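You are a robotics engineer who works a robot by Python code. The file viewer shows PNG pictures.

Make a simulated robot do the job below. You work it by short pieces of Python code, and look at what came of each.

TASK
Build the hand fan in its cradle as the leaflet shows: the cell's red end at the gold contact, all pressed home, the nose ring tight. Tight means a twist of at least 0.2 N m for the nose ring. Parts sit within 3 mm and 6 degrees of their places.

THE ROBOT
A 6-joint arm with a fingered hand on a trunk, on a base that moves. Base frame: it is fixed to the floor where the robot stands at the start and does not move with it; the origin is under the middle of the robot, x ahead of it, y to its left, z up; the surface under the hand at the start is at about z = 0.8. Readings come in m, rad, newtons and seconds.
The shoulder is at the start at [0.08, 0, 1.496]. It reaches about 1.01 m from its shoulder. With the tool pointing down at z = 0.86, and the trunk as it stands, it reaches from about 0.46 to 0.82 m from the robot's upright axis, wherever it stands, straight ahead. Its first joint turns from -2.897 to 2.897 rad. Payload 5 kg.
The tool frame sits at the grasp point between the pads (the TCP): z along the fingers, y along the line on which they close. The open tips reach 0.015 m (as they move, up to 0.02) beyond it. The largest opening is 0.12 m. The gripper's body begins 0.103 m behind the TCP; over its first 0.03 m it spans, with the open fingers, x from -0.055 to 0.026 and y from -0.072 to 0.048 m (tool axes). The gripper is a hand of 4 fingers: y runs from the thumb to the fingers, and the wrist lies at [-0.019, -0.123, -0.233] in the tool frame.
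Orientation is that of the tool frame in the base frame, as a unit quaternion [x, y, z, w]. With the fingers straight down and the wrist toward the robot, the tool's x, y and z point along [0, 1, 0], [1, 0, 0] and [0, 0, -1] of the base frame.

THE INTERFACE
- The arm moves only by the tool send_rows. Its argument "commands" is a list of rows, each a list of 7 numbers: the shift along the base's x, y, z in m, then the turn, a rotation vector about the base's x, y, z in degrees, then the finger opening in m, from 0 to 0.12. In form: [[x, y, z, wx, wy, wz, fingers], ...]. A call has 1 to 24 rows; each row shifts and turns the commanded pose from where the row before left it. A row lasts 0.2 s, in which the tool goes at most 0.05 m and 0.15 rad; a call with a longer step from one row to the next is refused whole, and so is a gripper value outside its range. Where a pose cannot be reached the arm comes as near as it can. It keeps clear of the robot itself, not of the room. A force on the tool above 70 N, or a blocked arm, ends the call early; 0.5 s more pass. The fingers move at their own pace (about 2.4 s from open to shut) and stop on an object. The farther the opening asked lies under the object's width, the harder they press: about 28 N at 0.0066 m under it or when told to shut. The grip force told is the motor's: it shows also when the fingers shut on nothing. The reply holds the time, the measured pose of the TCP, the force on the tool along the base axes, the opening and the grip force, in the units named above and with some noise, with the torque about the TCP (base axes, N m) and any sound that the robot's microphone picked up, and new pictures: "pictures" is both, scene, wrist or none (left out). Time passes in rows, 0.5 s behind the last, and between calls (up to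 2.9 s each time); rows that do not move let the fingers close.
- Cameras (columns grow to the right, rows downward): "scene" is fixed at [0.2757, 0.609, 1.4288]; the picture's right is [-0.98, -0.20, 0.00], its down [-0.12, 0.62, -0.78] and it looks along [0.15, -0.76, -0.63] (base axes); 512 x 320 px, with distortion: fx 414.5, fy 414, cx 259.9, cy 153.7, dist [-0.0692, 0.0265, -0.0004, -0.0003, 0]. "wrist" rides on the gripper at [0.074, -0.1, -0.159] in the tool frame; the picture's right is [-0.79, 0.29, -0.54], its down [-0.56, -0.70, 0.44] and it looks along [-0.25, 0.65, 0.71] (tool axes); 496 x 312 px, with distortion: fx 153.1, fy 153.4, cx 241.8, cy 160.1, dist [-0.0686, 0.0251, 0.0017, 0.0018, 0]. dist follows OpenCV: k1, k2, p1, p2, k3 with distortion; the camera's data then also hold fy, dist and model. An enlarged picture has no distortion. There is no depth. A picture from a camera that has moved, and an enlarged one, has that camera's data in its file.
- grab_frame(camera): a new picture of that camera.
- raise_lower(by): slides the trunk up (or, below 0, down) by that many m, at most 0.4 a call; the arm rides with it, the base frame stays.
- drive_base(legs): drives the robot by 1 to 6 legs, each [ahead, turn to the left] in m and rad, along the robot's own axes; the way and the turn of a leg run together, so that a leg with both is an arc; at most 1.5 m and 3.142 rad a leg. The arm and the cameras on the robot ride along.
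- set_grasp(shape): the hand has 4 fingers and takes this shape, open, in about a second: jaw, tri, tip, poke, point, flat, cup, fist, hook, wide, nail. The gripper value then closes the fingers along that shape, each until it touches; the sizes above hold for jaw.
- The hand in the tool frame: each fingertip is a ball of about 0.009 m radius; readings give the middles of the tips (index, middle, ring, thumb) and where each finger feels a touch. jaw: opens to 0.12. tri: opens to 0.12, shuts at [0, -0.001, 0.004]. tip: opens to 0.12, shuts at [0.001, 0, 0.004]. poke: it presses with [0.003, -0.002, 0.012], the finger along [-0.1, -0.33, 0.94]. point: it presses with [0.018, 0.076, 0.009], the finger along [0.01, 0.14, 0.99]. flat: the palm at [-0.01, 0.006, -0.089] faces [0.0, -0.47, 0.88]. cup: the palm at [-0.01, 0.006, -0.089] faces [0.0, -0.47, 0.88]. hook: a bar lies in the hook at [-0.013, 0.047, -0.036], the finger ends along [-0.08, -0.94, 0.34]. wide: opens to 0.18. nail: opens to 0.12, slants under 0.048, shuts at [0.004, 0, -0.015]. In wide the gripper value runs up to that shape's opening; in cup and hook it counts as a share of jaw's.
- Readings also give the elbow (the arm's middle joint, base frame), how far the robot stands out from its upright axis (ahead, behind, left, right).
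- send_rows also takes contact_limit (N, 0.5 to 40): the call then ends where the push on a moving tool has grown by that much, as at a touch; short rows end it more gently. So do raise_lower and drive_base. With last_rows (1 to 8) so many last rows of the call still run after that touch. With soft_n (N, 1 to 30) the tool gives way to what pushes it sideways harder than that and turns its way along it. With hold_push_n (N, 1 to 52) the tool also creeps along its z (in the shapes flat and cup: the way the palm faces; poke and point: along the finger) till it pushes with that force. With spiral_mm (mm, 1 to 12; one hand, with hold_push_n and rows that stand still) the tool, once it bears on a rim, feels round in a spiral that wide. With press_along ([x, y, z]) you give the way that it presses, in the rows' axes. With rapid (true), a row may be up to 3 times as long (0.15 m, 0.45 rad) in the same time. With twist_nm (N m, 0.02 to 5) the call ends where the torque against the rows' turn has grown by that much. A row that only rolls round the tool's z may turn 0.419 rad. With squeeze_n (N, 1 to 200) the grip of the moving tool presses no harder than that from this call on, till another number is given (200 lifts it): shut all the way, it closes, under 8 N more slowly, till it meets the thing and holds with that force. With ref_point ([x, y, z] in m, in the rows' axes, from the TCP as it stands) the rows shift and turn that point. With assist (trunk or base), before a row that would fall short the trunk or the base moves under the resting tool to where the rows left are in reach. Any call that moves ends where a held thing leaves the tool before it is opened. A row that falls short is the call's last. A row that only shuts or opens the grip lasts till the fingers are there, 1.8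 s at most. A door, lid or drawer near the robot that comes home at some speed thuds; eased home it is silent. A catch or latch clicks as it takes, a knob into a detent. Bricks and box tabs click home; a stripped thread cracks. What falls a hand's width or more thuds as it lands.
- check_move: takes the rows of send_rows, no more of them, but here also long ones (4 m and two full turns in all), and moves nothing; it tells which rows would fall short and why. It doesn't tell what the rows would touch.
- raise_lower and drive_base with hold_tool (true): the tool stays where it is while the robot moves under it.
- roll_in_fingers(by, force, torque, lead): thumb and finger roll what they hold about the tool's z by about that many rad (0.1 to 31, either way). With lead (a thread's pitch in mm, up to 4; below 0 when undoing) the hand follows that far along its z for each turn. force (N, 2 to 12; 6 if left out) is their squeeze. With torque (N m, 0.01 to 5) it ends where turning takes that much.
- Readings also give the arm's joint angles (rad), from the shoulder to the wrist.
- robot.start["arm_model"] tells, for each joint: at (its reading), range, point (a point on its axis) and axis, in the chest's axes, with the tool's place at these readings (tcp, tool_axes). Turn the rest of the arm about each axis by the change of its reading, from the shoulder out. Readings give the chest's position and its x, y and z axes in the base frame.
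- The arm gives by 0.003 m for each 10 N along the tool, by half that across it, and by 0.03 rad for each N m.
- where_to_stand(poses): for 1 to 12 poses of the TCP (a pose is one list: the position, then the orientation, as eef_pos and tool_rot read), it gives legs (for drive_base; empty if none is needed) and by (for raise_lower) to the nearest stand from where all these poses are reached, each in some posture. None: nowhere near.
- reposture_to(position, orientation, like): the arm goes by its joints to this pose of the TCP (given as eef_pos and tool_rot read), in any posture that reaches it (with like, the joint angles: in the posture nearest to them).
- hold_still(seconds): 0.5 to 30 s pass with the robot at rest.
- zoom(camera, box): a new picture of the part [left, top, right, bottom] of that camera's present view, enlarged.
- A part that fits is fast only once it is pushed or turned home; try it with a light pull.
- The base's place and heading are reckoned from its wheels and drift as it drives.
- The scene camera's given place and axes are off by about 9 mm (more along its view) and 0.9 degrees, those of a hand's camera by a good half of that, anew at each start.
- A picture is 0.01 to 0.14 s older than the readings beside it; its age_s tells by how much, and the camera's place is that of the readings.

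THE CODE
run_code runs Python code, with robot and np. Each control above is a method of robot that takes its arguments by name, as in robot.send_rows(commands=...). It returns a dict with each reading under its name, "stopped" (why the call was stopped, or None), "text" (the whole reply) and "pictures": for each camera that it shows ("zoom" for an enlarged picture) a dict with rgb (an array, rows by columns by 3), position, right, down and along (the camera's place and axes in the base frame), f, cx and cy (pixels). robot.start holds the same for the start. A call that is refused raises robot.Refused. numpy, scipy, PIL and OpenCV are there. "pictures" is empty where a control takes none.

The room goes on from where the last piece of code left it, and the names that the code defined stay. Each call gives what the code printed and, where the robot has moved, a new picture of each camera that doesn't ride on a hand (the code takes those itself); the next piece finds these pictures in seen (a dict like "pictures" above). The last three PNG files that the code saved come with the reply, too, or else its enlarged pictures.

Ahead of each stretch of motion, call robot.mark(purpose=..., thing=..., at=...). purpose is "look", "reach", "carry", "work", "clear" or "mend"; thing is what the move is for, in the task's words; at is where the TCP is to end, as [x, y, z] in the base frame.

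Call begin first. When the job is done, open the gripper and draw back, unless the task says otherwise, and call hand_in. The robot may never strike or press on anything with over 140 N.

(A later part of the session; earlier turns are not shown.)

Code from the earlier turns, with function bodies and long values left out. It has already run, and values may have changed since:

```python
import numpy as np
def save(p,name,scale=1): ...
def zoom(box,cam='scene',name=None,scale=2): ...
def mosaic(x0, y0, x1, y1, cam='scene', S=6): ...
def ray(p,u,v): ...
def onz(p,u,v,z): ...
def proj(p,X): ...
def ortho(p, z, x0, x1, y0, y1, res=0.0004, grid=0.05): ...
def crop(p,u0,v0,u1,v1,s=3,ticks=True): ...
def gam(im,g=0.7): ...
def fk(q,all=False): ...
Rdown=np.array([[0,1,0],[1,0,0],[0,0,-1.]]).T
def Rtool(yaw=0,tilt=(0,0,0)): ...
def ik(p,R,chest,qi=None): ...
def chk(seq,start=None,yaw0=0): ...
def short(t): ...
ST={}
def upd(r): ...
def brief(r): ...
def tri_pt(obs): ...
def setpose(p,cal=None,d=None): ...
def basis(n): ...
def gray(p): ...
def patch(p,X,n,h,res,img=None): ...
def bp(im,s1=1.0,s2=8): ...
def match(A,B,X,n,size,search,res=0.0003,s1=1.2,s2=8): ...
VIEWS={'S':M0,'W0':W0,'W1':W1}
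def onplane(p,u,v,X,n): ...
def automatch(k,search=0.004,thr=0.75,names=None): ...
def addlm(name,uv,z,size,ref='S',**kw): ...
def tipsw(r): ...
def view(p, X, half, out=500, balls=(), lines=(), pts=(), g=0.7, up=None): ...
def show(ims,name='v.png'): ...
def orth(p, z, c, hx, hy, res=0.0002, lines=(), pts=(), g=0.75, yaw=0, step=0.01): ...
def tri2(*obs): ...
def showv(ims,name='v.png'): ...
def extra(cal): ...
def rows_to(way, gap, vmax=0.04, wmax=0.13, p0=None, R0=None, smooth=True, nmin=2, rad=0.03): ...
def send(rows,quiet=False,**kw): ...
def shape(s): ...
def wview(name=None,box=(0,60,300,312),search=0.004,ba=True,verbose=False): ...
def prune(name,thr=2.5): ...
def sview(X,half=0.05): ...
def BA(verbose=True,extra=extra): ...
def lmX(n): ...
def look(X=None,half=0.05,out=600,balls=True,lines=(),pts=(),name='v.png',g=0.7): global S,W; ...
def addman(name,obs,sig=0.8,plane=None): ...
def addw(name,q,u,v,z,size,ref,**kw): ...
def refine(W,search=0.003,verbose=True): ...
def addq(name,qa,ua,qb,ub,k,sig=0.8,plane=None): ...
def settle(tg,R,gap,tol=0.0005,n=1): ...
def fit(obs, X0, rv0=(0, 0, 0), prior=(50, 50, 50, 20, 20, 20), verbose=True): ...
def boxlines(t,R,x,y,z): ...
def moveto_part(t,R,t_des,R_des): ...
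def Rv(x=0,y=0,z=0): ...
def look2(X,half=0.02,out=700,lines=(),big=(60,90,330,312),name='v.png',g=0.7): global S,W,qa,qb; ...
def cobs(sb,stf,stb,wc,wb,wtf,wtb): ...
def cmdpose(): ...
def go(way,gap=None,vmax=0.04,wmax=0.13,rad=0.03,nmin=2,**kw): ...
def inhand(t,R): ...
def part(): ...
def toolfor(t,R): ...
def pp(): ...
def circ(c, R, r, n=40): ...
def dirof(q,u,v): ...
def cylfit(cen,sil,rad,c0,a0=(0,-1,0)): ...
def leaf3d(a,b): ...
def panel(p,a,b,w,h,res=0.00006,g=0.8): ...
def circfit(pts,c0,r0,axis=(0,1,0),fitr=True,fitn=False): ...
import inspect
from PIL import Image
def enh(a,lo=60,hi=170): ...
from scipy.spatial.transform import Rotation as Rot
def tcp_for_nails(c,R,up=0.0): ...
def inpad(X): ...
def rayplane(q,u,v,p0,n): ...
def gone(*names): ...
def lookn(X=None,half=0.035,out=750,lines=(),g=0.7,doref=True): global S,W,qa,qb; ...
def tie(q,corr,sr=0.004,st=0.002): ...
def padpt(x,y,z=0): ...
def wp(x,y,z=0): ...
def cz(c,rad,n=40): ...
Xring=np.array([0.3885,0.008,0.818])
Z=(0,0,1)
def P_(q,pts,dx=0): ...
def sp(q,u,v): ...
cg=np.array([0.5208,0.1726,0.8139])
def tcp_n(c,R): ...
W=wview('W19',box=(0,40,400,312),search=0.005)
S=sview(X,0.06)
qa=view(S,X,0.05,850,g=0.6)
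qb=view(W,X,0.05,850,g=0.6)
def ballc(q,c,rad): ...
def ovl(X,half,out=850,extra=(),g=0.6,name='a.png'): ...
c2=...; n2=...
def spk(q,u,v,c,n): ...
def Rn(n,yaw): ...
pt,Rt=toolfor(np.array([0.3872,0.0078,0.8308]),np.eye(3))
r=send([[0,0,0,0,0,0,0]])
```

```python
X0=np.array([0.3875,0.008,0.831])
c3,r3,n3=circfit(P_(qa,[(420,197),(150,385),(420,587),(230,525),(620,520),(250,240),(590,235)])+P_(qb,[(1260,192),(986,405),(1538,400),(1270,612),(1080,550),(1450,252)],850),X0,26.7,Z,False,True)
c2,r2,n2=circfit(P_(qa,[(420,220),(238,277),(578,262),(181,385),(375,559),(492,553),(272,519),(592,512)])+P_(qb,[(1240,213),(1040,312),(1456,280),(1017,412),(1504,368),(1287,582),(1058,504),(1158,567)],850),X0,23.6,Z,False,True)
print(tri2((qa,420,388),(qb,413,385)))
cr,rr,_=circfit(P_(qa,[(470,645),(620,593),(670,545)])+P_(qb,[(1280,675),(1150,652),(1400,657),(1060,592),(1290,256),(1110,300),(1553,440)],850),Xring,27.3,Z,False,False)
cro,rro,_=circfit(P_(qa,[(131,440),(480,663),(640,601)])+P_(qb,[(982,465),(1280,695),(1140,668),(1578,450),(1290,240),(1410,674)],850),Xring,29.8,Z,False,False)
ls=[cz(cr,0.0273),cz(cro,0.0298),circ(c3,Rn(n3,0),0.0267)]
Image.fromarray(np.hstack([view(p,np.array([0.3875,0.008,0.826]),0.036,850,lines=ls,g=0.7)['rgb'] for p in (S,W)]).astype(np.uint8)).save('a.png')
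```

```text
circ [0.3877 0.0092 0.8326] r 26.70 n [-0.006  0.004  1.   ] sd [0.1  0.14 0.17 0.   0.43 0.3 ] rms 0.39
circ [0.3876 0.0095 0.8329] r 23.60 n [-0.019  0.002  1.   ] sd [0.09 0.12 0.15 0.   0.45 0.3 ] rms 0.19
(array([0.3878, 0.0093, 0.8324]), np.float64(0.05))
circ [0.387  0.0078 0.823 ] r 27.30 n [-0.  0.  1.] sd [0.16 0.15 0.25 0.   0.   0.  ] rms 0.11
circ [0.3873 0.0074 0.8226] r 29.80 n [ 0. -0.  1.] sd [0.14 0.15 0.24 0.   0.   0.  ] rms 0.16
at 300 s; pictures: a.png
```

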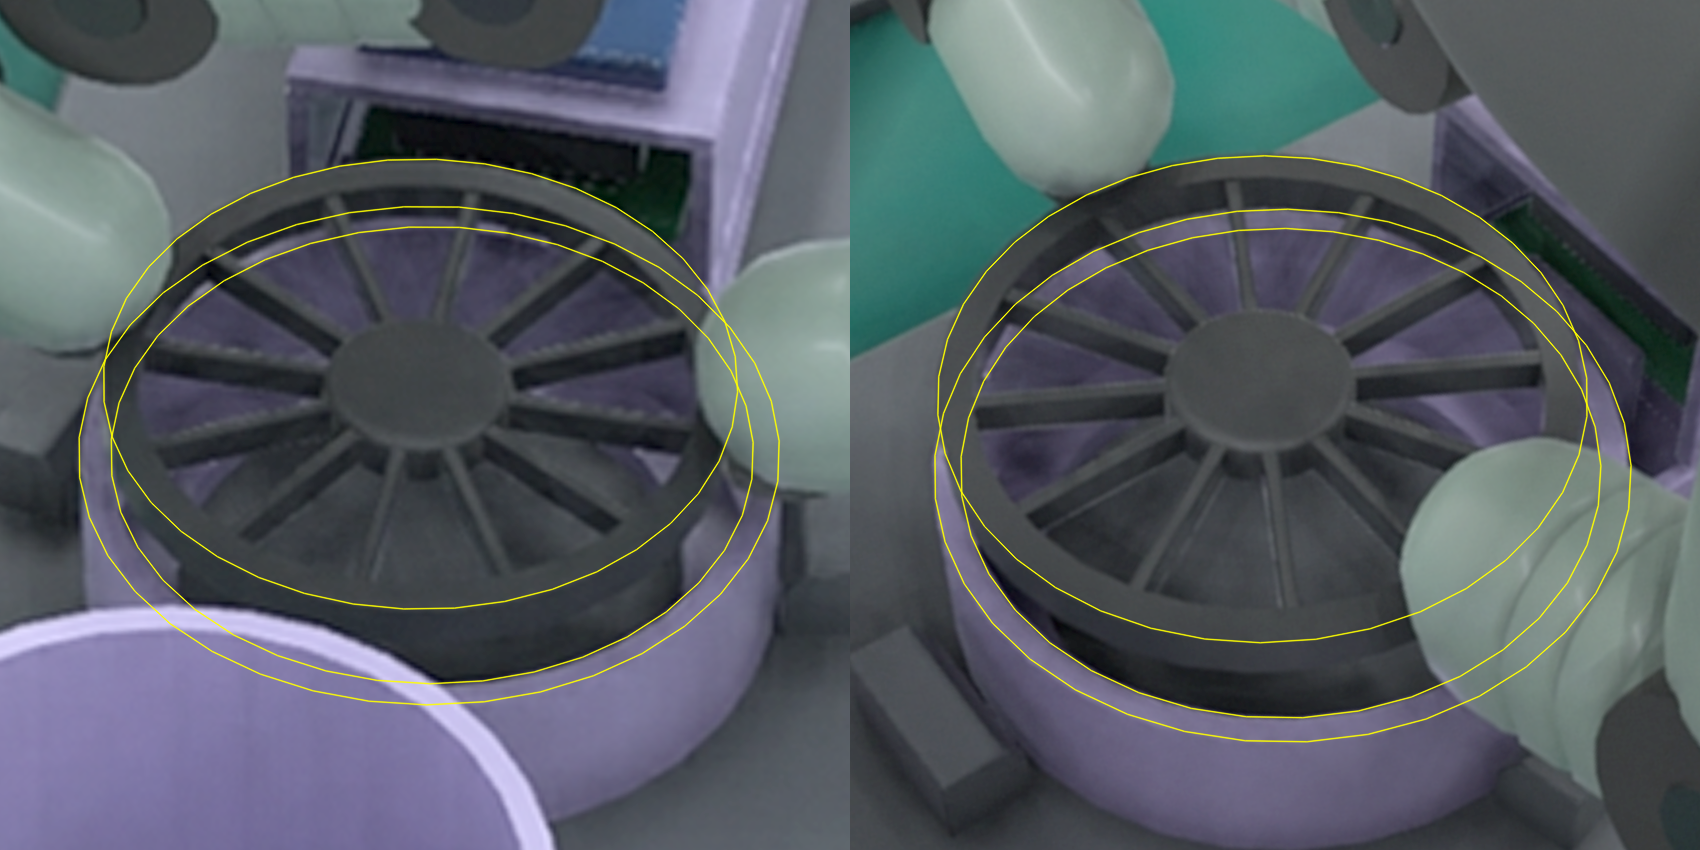

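```python
r=send([[0,-0.0007,-0.0022,0,0.3,0,0]]*2+[[0,0,0,0,0,0,0]],contact_limit=2)
lookn(X=np.array([0.3875,0.008,0.824]),half=0.036,out=850,g=0.7)
```

```text
t 300.7 p [0.3879, 0.0026, 0.8216] rv [-0.16 -1.78 -0.81] F [0.1, 0.1, -0.2] T [0.02, 0.0, 0.03] gap 0.0463 gf 4.6 STOP: None
   | touch: [[0.0003, 0.0273, -0.0049], -, -, [0.0036, -0.0258, -0.0071]]
   | joints allow a turn about the tool's z of: [2.269, -2.443]
refine 39 d [-0.67  0.28  0.4   0.19 -0.94  1.33] err med 0.20 max 3.95 ['crB', 'crC', 'mat19', 'c_s1', 'c_s2', 'c_s3', 'c_k1', 'c_k2', 'c_k3']
at 301 s; pictures: scene, v.png
```

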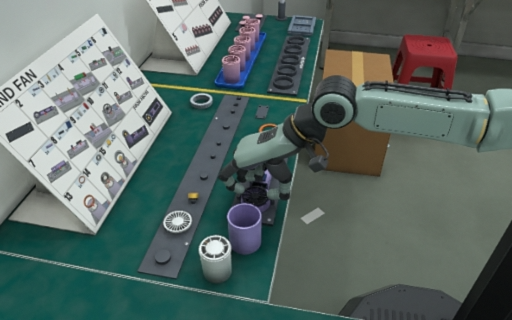

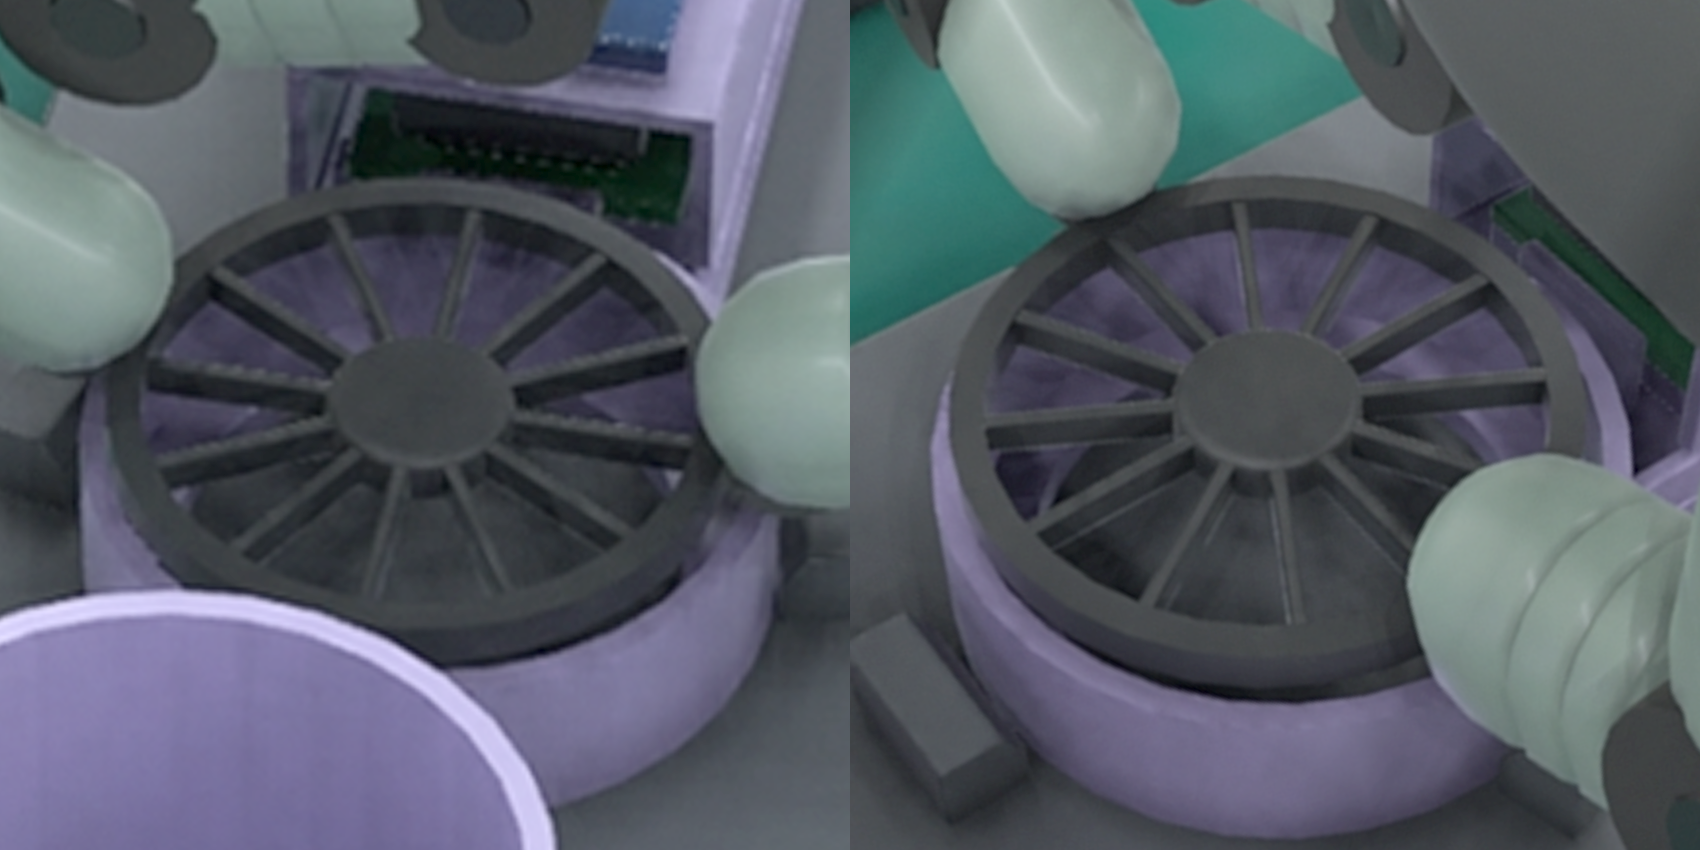

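```python
print(tri2((qa,421,401),(qb,418,398)))
r=send([[-0.0004,-0.0007,-0.0005,0,0,0,0]]+[[0,0,-0.0015,0,0,0,0]]*4,contact_limit=2)
lookn(X=np.array([0.3875,0.008,0.824]),half=0.036,out=850,g=0.7)
```

```text
(array([0.3878, 0.0086, 0.8275]), np.float64(0.07))
t 302.3 p [0.3863, 0.0013, 0.818] rv [-0.16 -1.78 -0.81] F [0.6, -0.2, 0.5] T [0.0, 0.01, 0.01] gap 0.044 gf 5.3 STOP: stopped in row 5: the force on the tool changed by as much as was asked; the commanded pose now lies on the row's line, as far along as the tool got
   | touch: [[0.0003, 0.0268, -0.0059], -, -, [0.0033, -0.0268, -0.0059]]
   | joints allow a turn about the tool's z of: [2.269, -2.618]
   | stopped in row 5: the force on the tool changed by as much as was asked; the commanded pose now lies on the row's line, as far along as the tool got
refine 38 d [ 0.34  0.14  0.69  0.21 -0.55  1.43] err med 0.19 max 4.00 ['crB', 'crC', 'mat19', 'c_s1', 'c_s2', 'c_s3', 'c_k1', 'c_k2', 'c_k3']
at 303 s; pictures: scene, v.png
```

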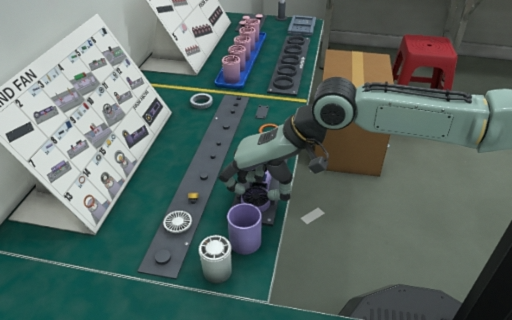

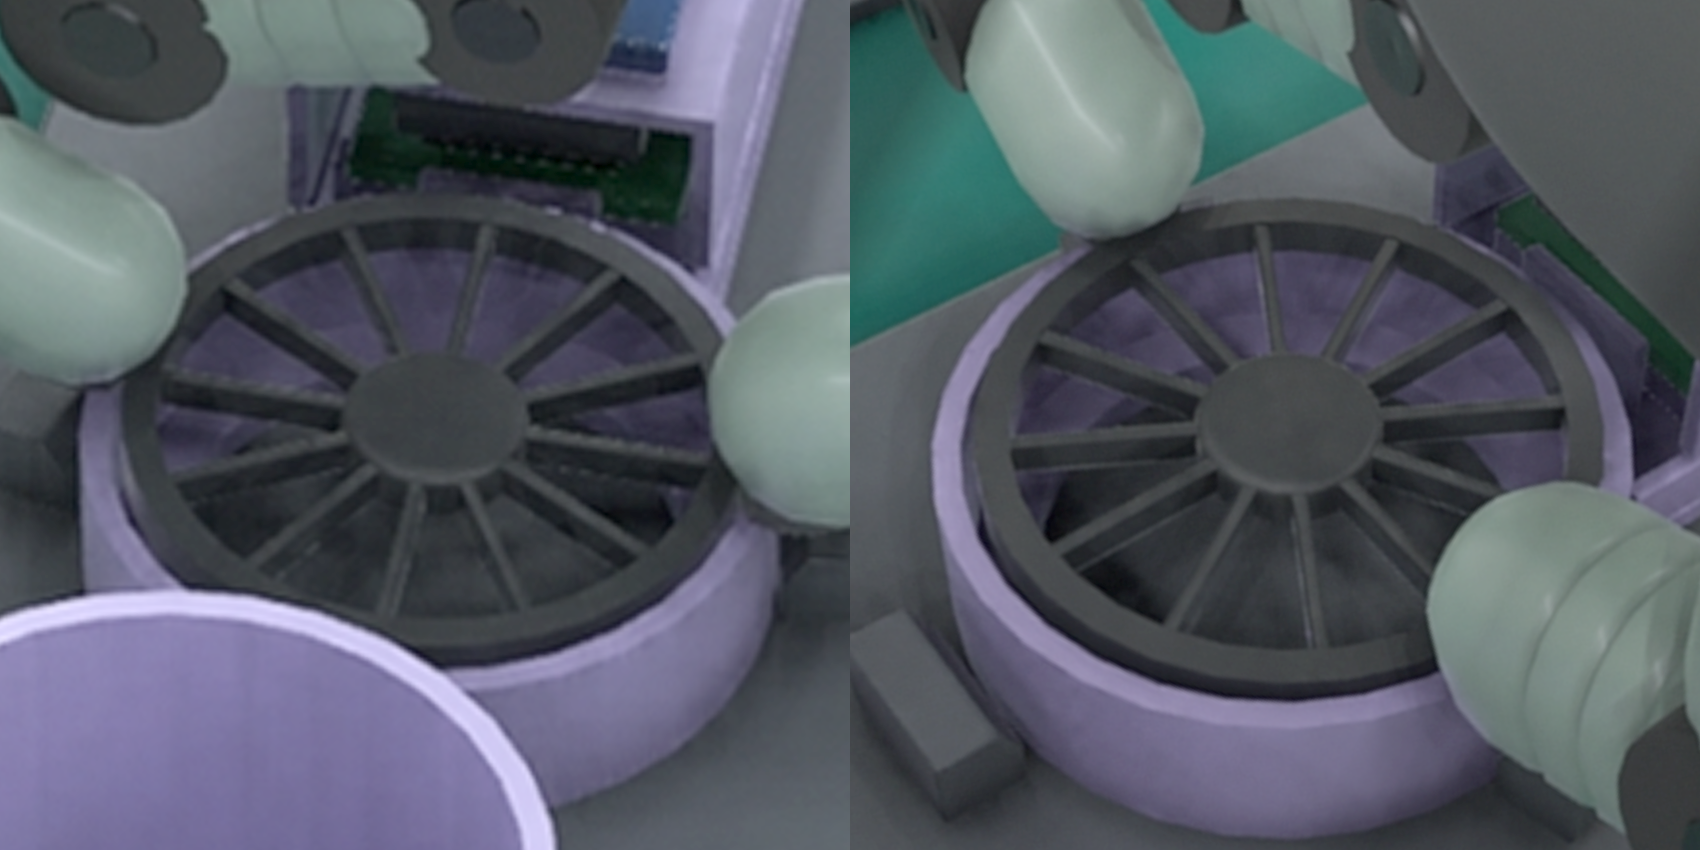

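```python
print(tri2((qa,436,416),(qb,439,422)))
r=send([[0.0003,0.0002,0.0003,0,0,0,0.048],[0,0,0,0,0,0,0.048],[0,0,0,0,0,0,0.048]])
print(r['fingertips'])
lookn(X=np.array([0.3875,0.008,0.822]),half=0.036,out=850,g=0.7)
```

```text
(array([0.3868, 0.0071, 0.8244]), np.float64(0.05))
t 303.7 p [0.3863, 0.0012, 0.8178] rv [-0.16 -1.78 -0.81] F [0.5, 0.6, 0.2] T [0.0, 0.01, 0.03] gap 0.0485 gf 0.0 STOP: None
   | mean force: [0.23, -0.42, 0.21]
   | touch: [-, -, -, [-0.0019, -0.0282, -0.006]]
   | joints allow a turn about the tool's z of: [2.269, -2.618]
[[0.0027, 0.0343, -0.0141], [-0.0107, -0.0031, -0.0661], [-0.0331, -0.0057, -0.076], [0.0031, -0.0353, -0.0165]]
refine 38 d [ 0.34  0.2   0.75  0.27 -0.59  1.51] err med 0.20 max 3.97 ['crB', 'crC', 'mat19', 'c_s1', 'c_s2', 'c_s3', 'c_k1', 'c_k2', 'c_k3']
at 304 s; pictures: scene, v.png
```

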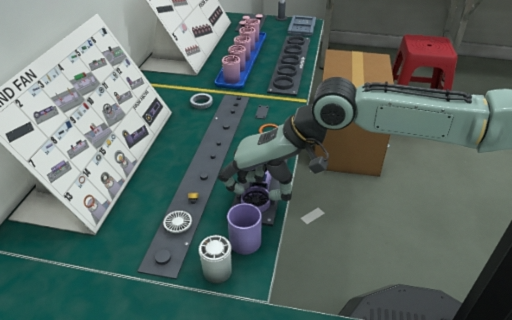

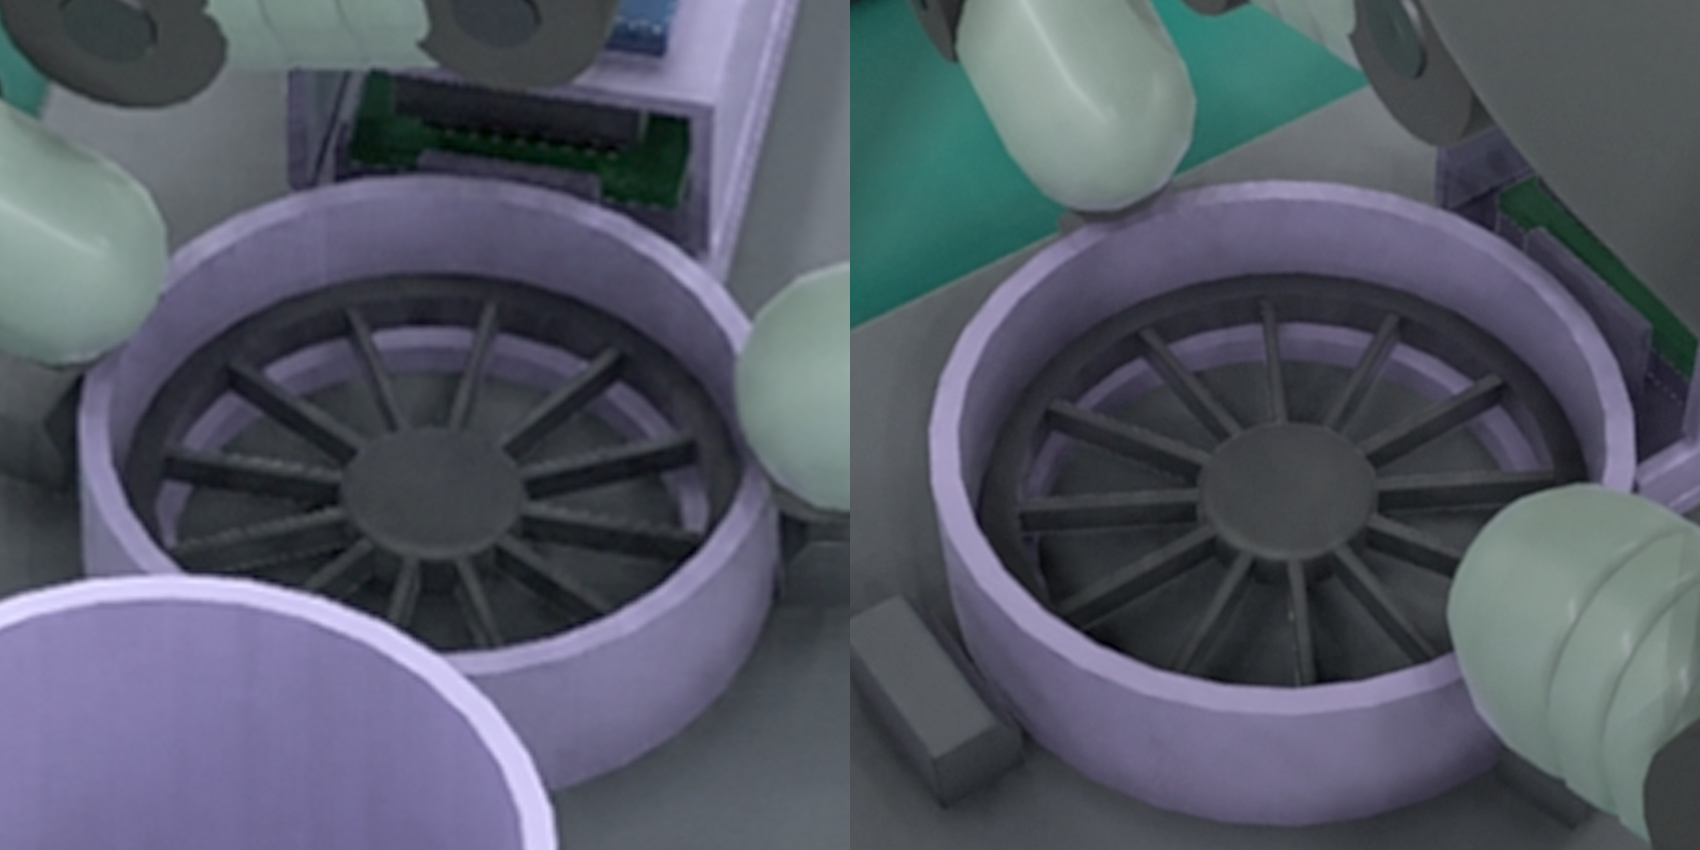

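```python
print(tri2((qa,434,491),(qb,437,489)))
robot.mark(purpose='work',thing='rear grille',at=[0.387,0.008,0.83])
r=go([(np.array([0.387,0.008,0.852]),Rdown)],gap=0.048,nmin=3)
shape('tri')
r=send([[0,0,0,0,0,0,0.004],[0,0,0,0,0,0,0.004],[0,0,-0.008,0,0,0,0.004]],squeeze_n=10)
print(r['fingertips'])
lookn(X=np.array([0.3875,0.008,0.826]),half=0.042,out=850,g=0.7)
```

```text
(array([0.3869, 0.0071, 0.8133]), np.float64(0.08))
t 304.8 p [0.387, 0.0078, 0.8523] rv [-0.41 -0.08  0.16] F [0.0, -0.4, -0.2] T [0.01, -0.01, 0.01] gap 0.0489 gf 0.1 STOP: None
   | joints allow a turn about the tool's z of: [1.92, -2.094]
tri [[0.0103, 0.0652, 0.0049], [-0.0117, 0.0635, 0.0056], [-0.033, -0.0079, -0.0664], [0.0022, -0.0674, 0.003]] 0.1095 [0.3868, 0.0075, 0.8521]
t 310.9 p [0.389, 0.0079, 0.8445] rv [-0.24  0.08  0.16] F [-0.2, -0.2, 0.2] T [0.02, 0.01, -0.01] gap 0.0041 gf 0.0 STOP: None
   | joints allow a turn about the tool's z of: [1.92, -2.094]
[[0.0104, 0.0068, 0.0036], [-0.011, 0.0063, 0.0043], [-0.0325, -0.0082, -0.0699], [0.0011, -0.0043, 0.0001]]
refine 47 d [-0.42  0.24  0.39 -0.25 -2.39  1.7 ] err med 0.22 max 3.27 ['crA', 'crB', 'crC', 'mat19', 'mat20', 'c_s1', 'c_s2', 'c_s3', 'c_k1', 'c_k2', 'c_k3']
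at 311 s; pictures: scene, v.png
```

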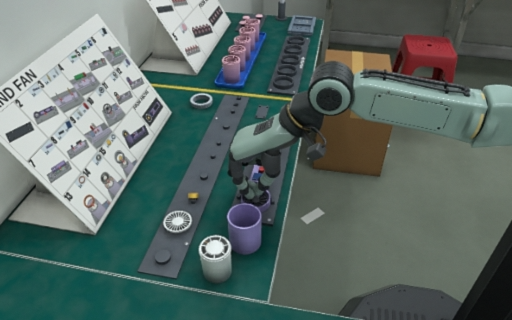

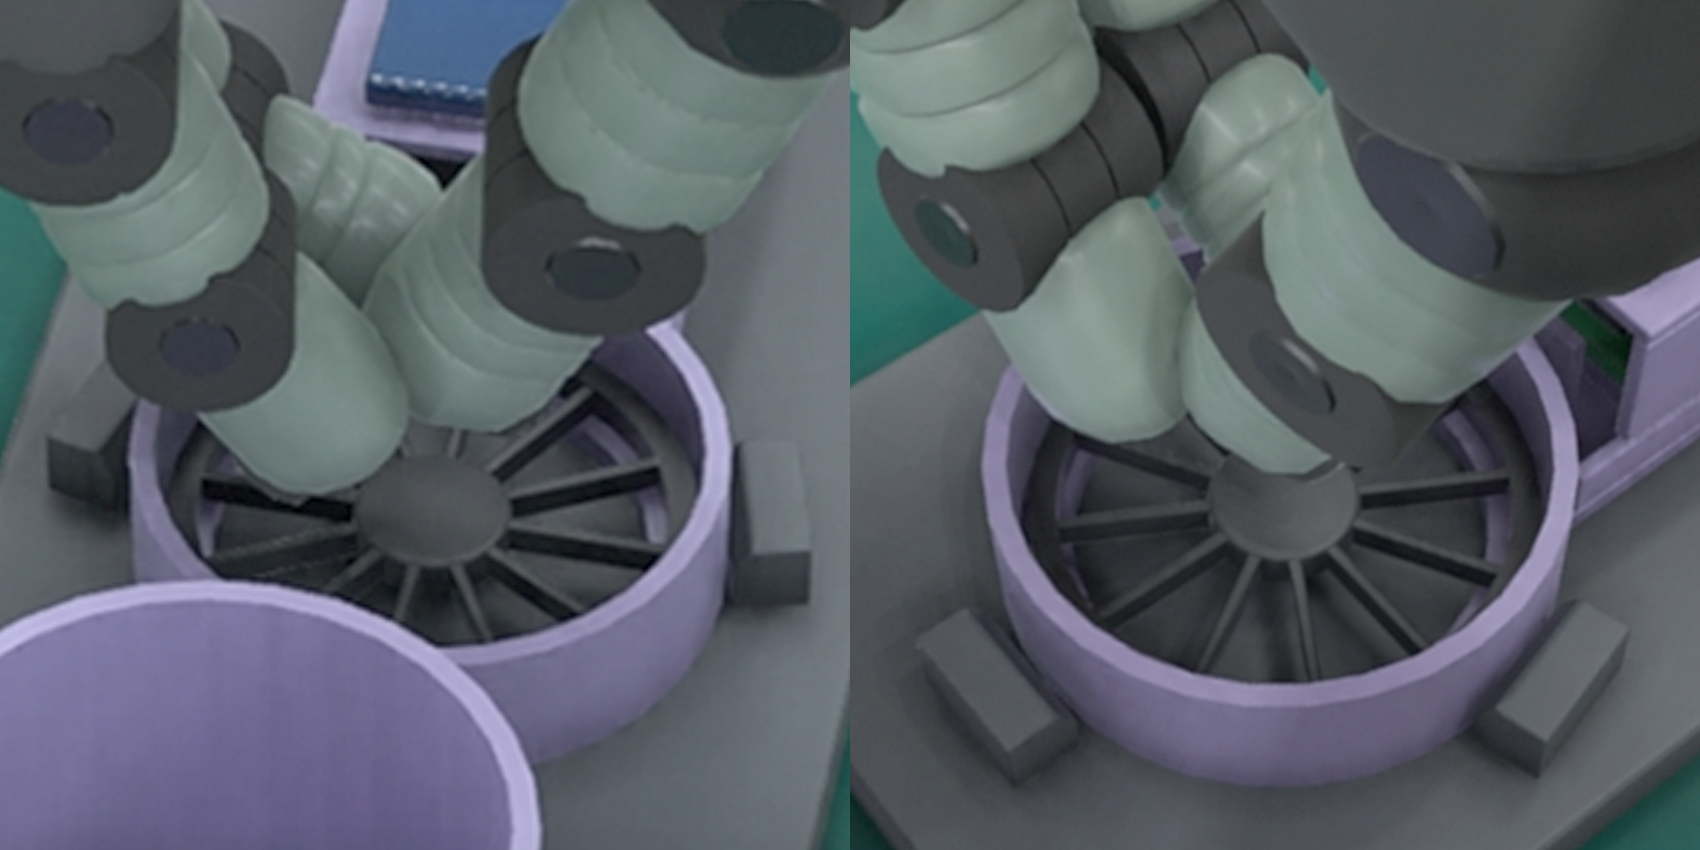

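```python
r=send([[-0.003,-0.0003,-0.005,0,0,0,0.004],[-0.002,-0.0003,-0.005,0,0,0,0.004]]+[[0,0,-0.003,0,0,0,0.004]]*4,contact_limit=2.5)
r=send([[0,0,0,0,0,0,0.004]]*7,hold_push_n=12)
lookn(X=np.array([0.3875,0.008,0.822]),half=0.042,out=850,g=0.7)
```

```text
t 312.5 p [0.3816, 0.0079, 0.8305] rv [-0.24 -0.08  0.16] F [0.4, -0.1, 1.1] T [0.02, 0.02, 0.01] gap 0.0031 gf 0.1 STOP: stopped in row 5: the force on the tool changed by as much as was asked; the commanded pose now lies on the row's line, as far along as the tool got
   | touch: [-, -, -, [0.0032, -0.0165, 0.0163]]
   | joints allow a turn about the tool's z of: [2.094, -2.269]
   | stopped in row 5: the force on the tool changed by as much as was asked; the commanded pose now lies on the row's line, as far along as the tool got
t 314.6 p [0.3836, 0.0081, 0.8293] rv [-0.16 -0.16  0.32] F [-1.0, -0.7, 10.3] T [0.03, 0.03, -0.03] gap 0.0026 gf 0.8 STOP: None
   | mean force: [-1.42, 0.07, 9.67]
   | touch: [[0.0063, 0.0086, 0.013], [-0.0173, 0.0055, 0.0139], -, [0.0039, -0.0097, 0.0139]]
   | joints allow a turn about the tool's z of: [2.094, -2.443]
refine 40 d [ 0.18  0.47 -0.4   0.55 -1.58 -1.05] err med 0.21 max 4.00 ['crB', 'crC', 'mat19', 'c_s1', 'c_s2', 'c_s3', 'c_k1', 'c_k2', 'c_k3']
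at 315 s; pictures: scene, v.png
```

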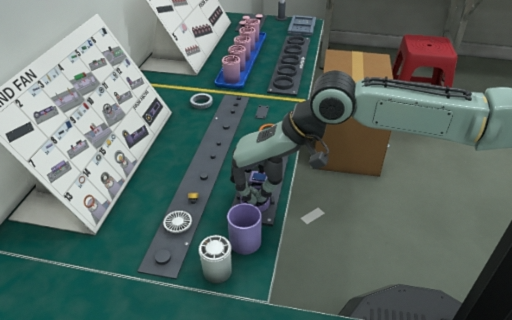

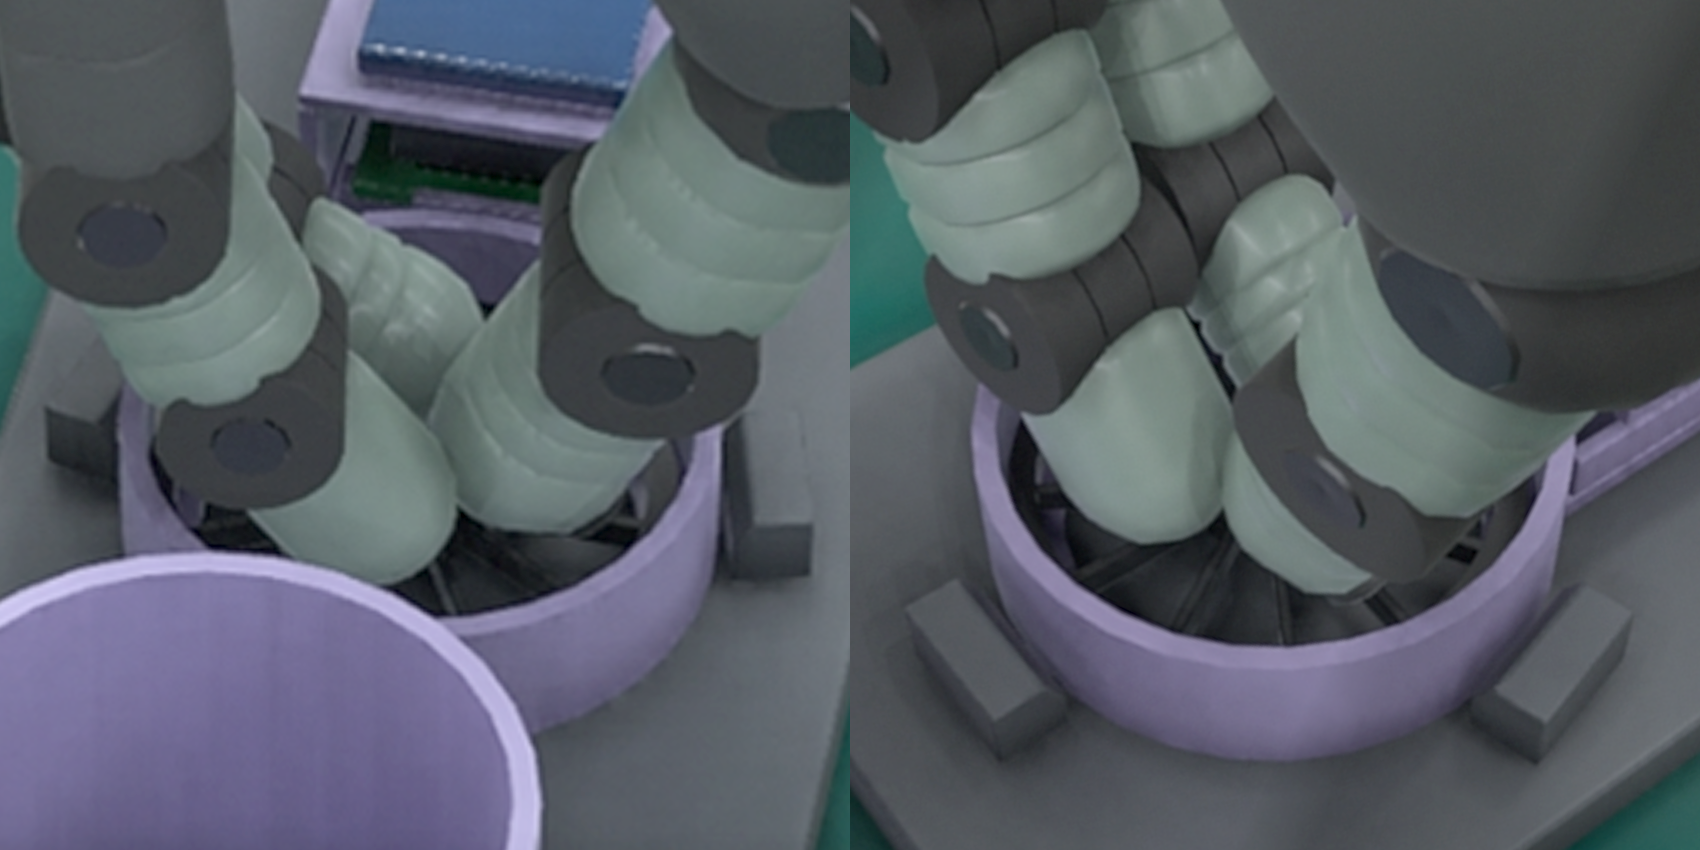

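```python
r=send([[0,0,0,0,0,0,0.004]]*6,hold_push_n=22)
Xm=np.array([0.425,0.185,0.84])
Sm=sview(Xm,0.06)
ims=[view(p,Xm,0.055,520,g=0.8)['rgb'] for p in (Sm,VIEWS['W2'],VIEWS['W3'],VIEWS['W19'],VIEWS['W11'],VIEWS['W15'])]
Image.fromarray(np.vstack([np.hstack(ims[:3]),np.hstack(ims[3:])]).astype(np.uint8)).save('a.png')
ims=[panel(VIEWS[k],4.0,1.0,0.067,0.0867,res=0.00008) for k in ['W16','W14']]
Image.fromarray(np.hstack(ims).astype(np.uint8)).save('b.png')
```

```text
t 316.3 p [0.3845, 0.0075, 0.8284] rv [ 0.   -0.32  0.32] F [-2.6, 0.8, 21.1] T [0.03, 0.14, 0.02] gap 0.0028 gf 1.0 STOP: None
   | mean force: [-2.15, 0.04, 21.08]
   | touch: [[0.0054, 0.0077, 0.0138], [-0.0172, 0.0063, 0.0144], -, [0.0038, -0.0112, 0.0145]]
   | joints allow a turn about the tool's z of: [2.094, -2.443]
at 316 s; pictures: scene, a.png, b.png
```

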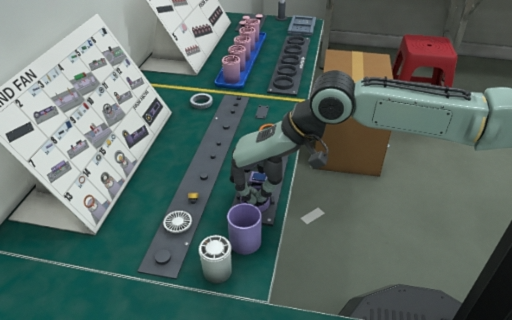

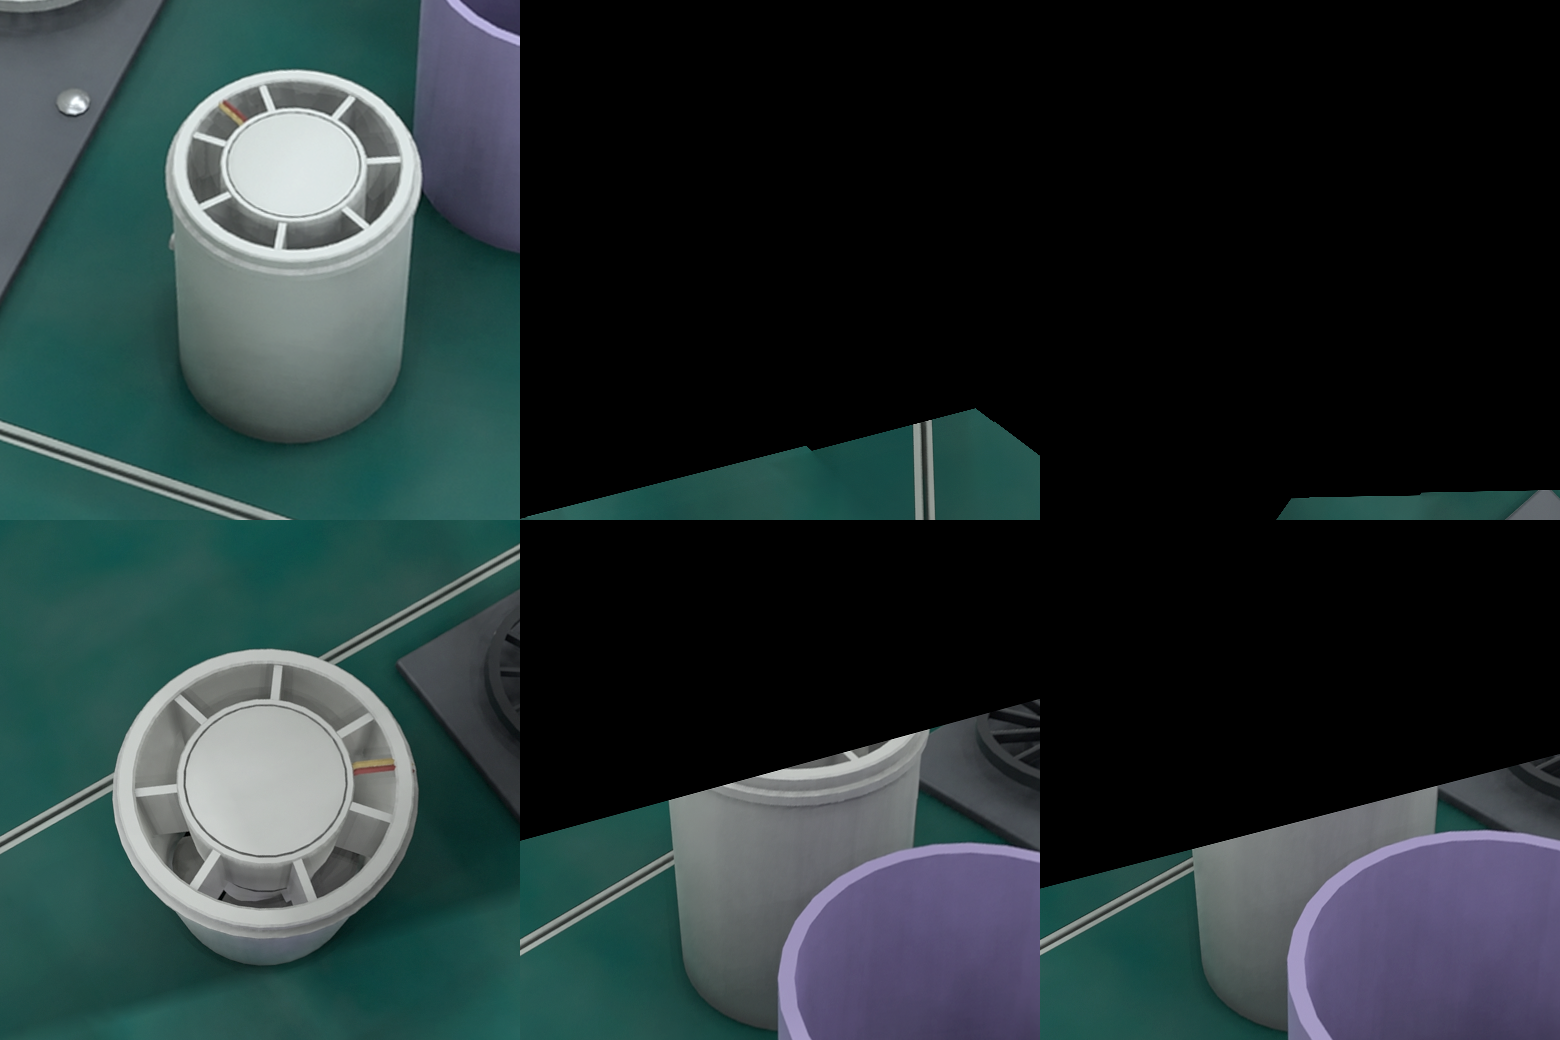

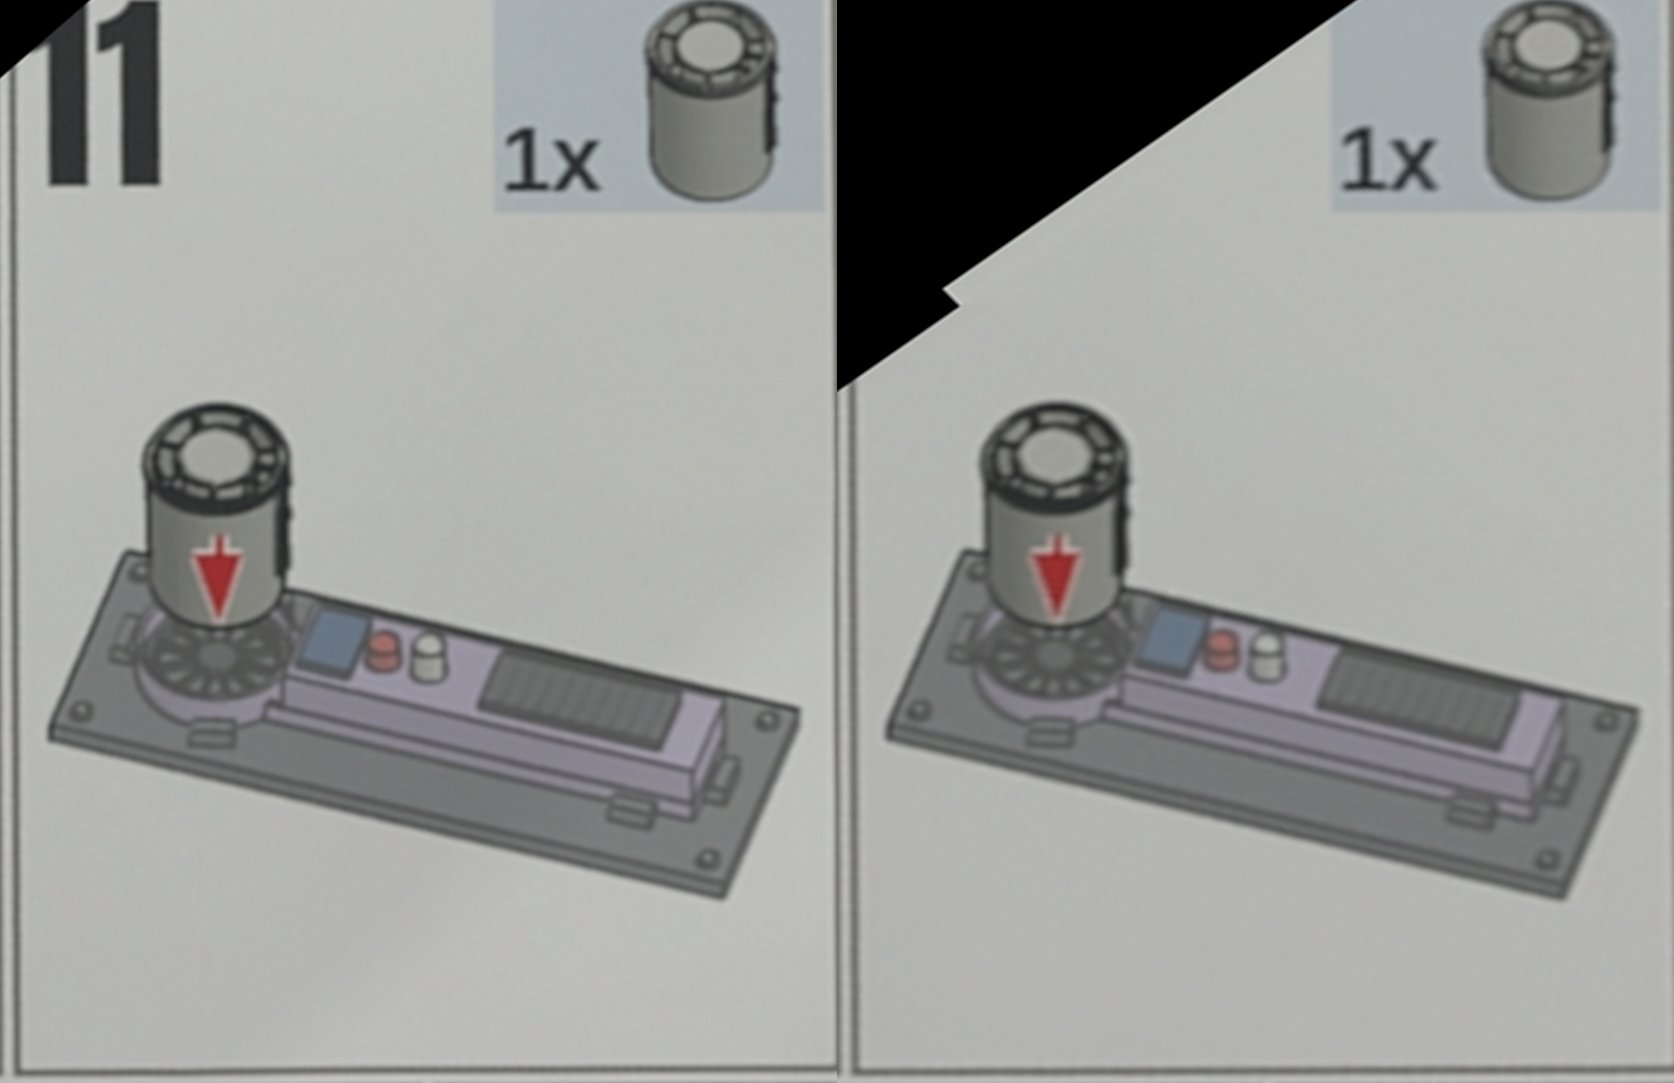

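```python
ims=[panel(VIEWS['W10'],0,2.0,3*0.067,0.0867,res=0.00012),]
Image.fromarray(np.hstack(ims).astype(np.uint8)).save('b.png')
Xt=np.array([0.418,0.187,0.868])
qm={'S':view(Sm,Xt,0.035,800,g=0.9),'W':view(VIEWS['W19'],Xt,0.035,800,g=0.9)}
Image.fromarray(np.hstack([q['rgb'] for q in qm.values()]).astype(np.uint8)).save('a.png')
ims=[view(VIEWS[k],Xm,0.055,400,g=0.8)['rgb'] for k in ['W0','W1','W4','W7','W9','W10','W14','W17']]
Image.fromarray(np.vstack([np.hstack(ims[:4]),np.hstack(ims[4:])]).astype(np.uint8)).save('c.png')
```

```text
at 316 s; pictures: b.png, a.png, c.png
```

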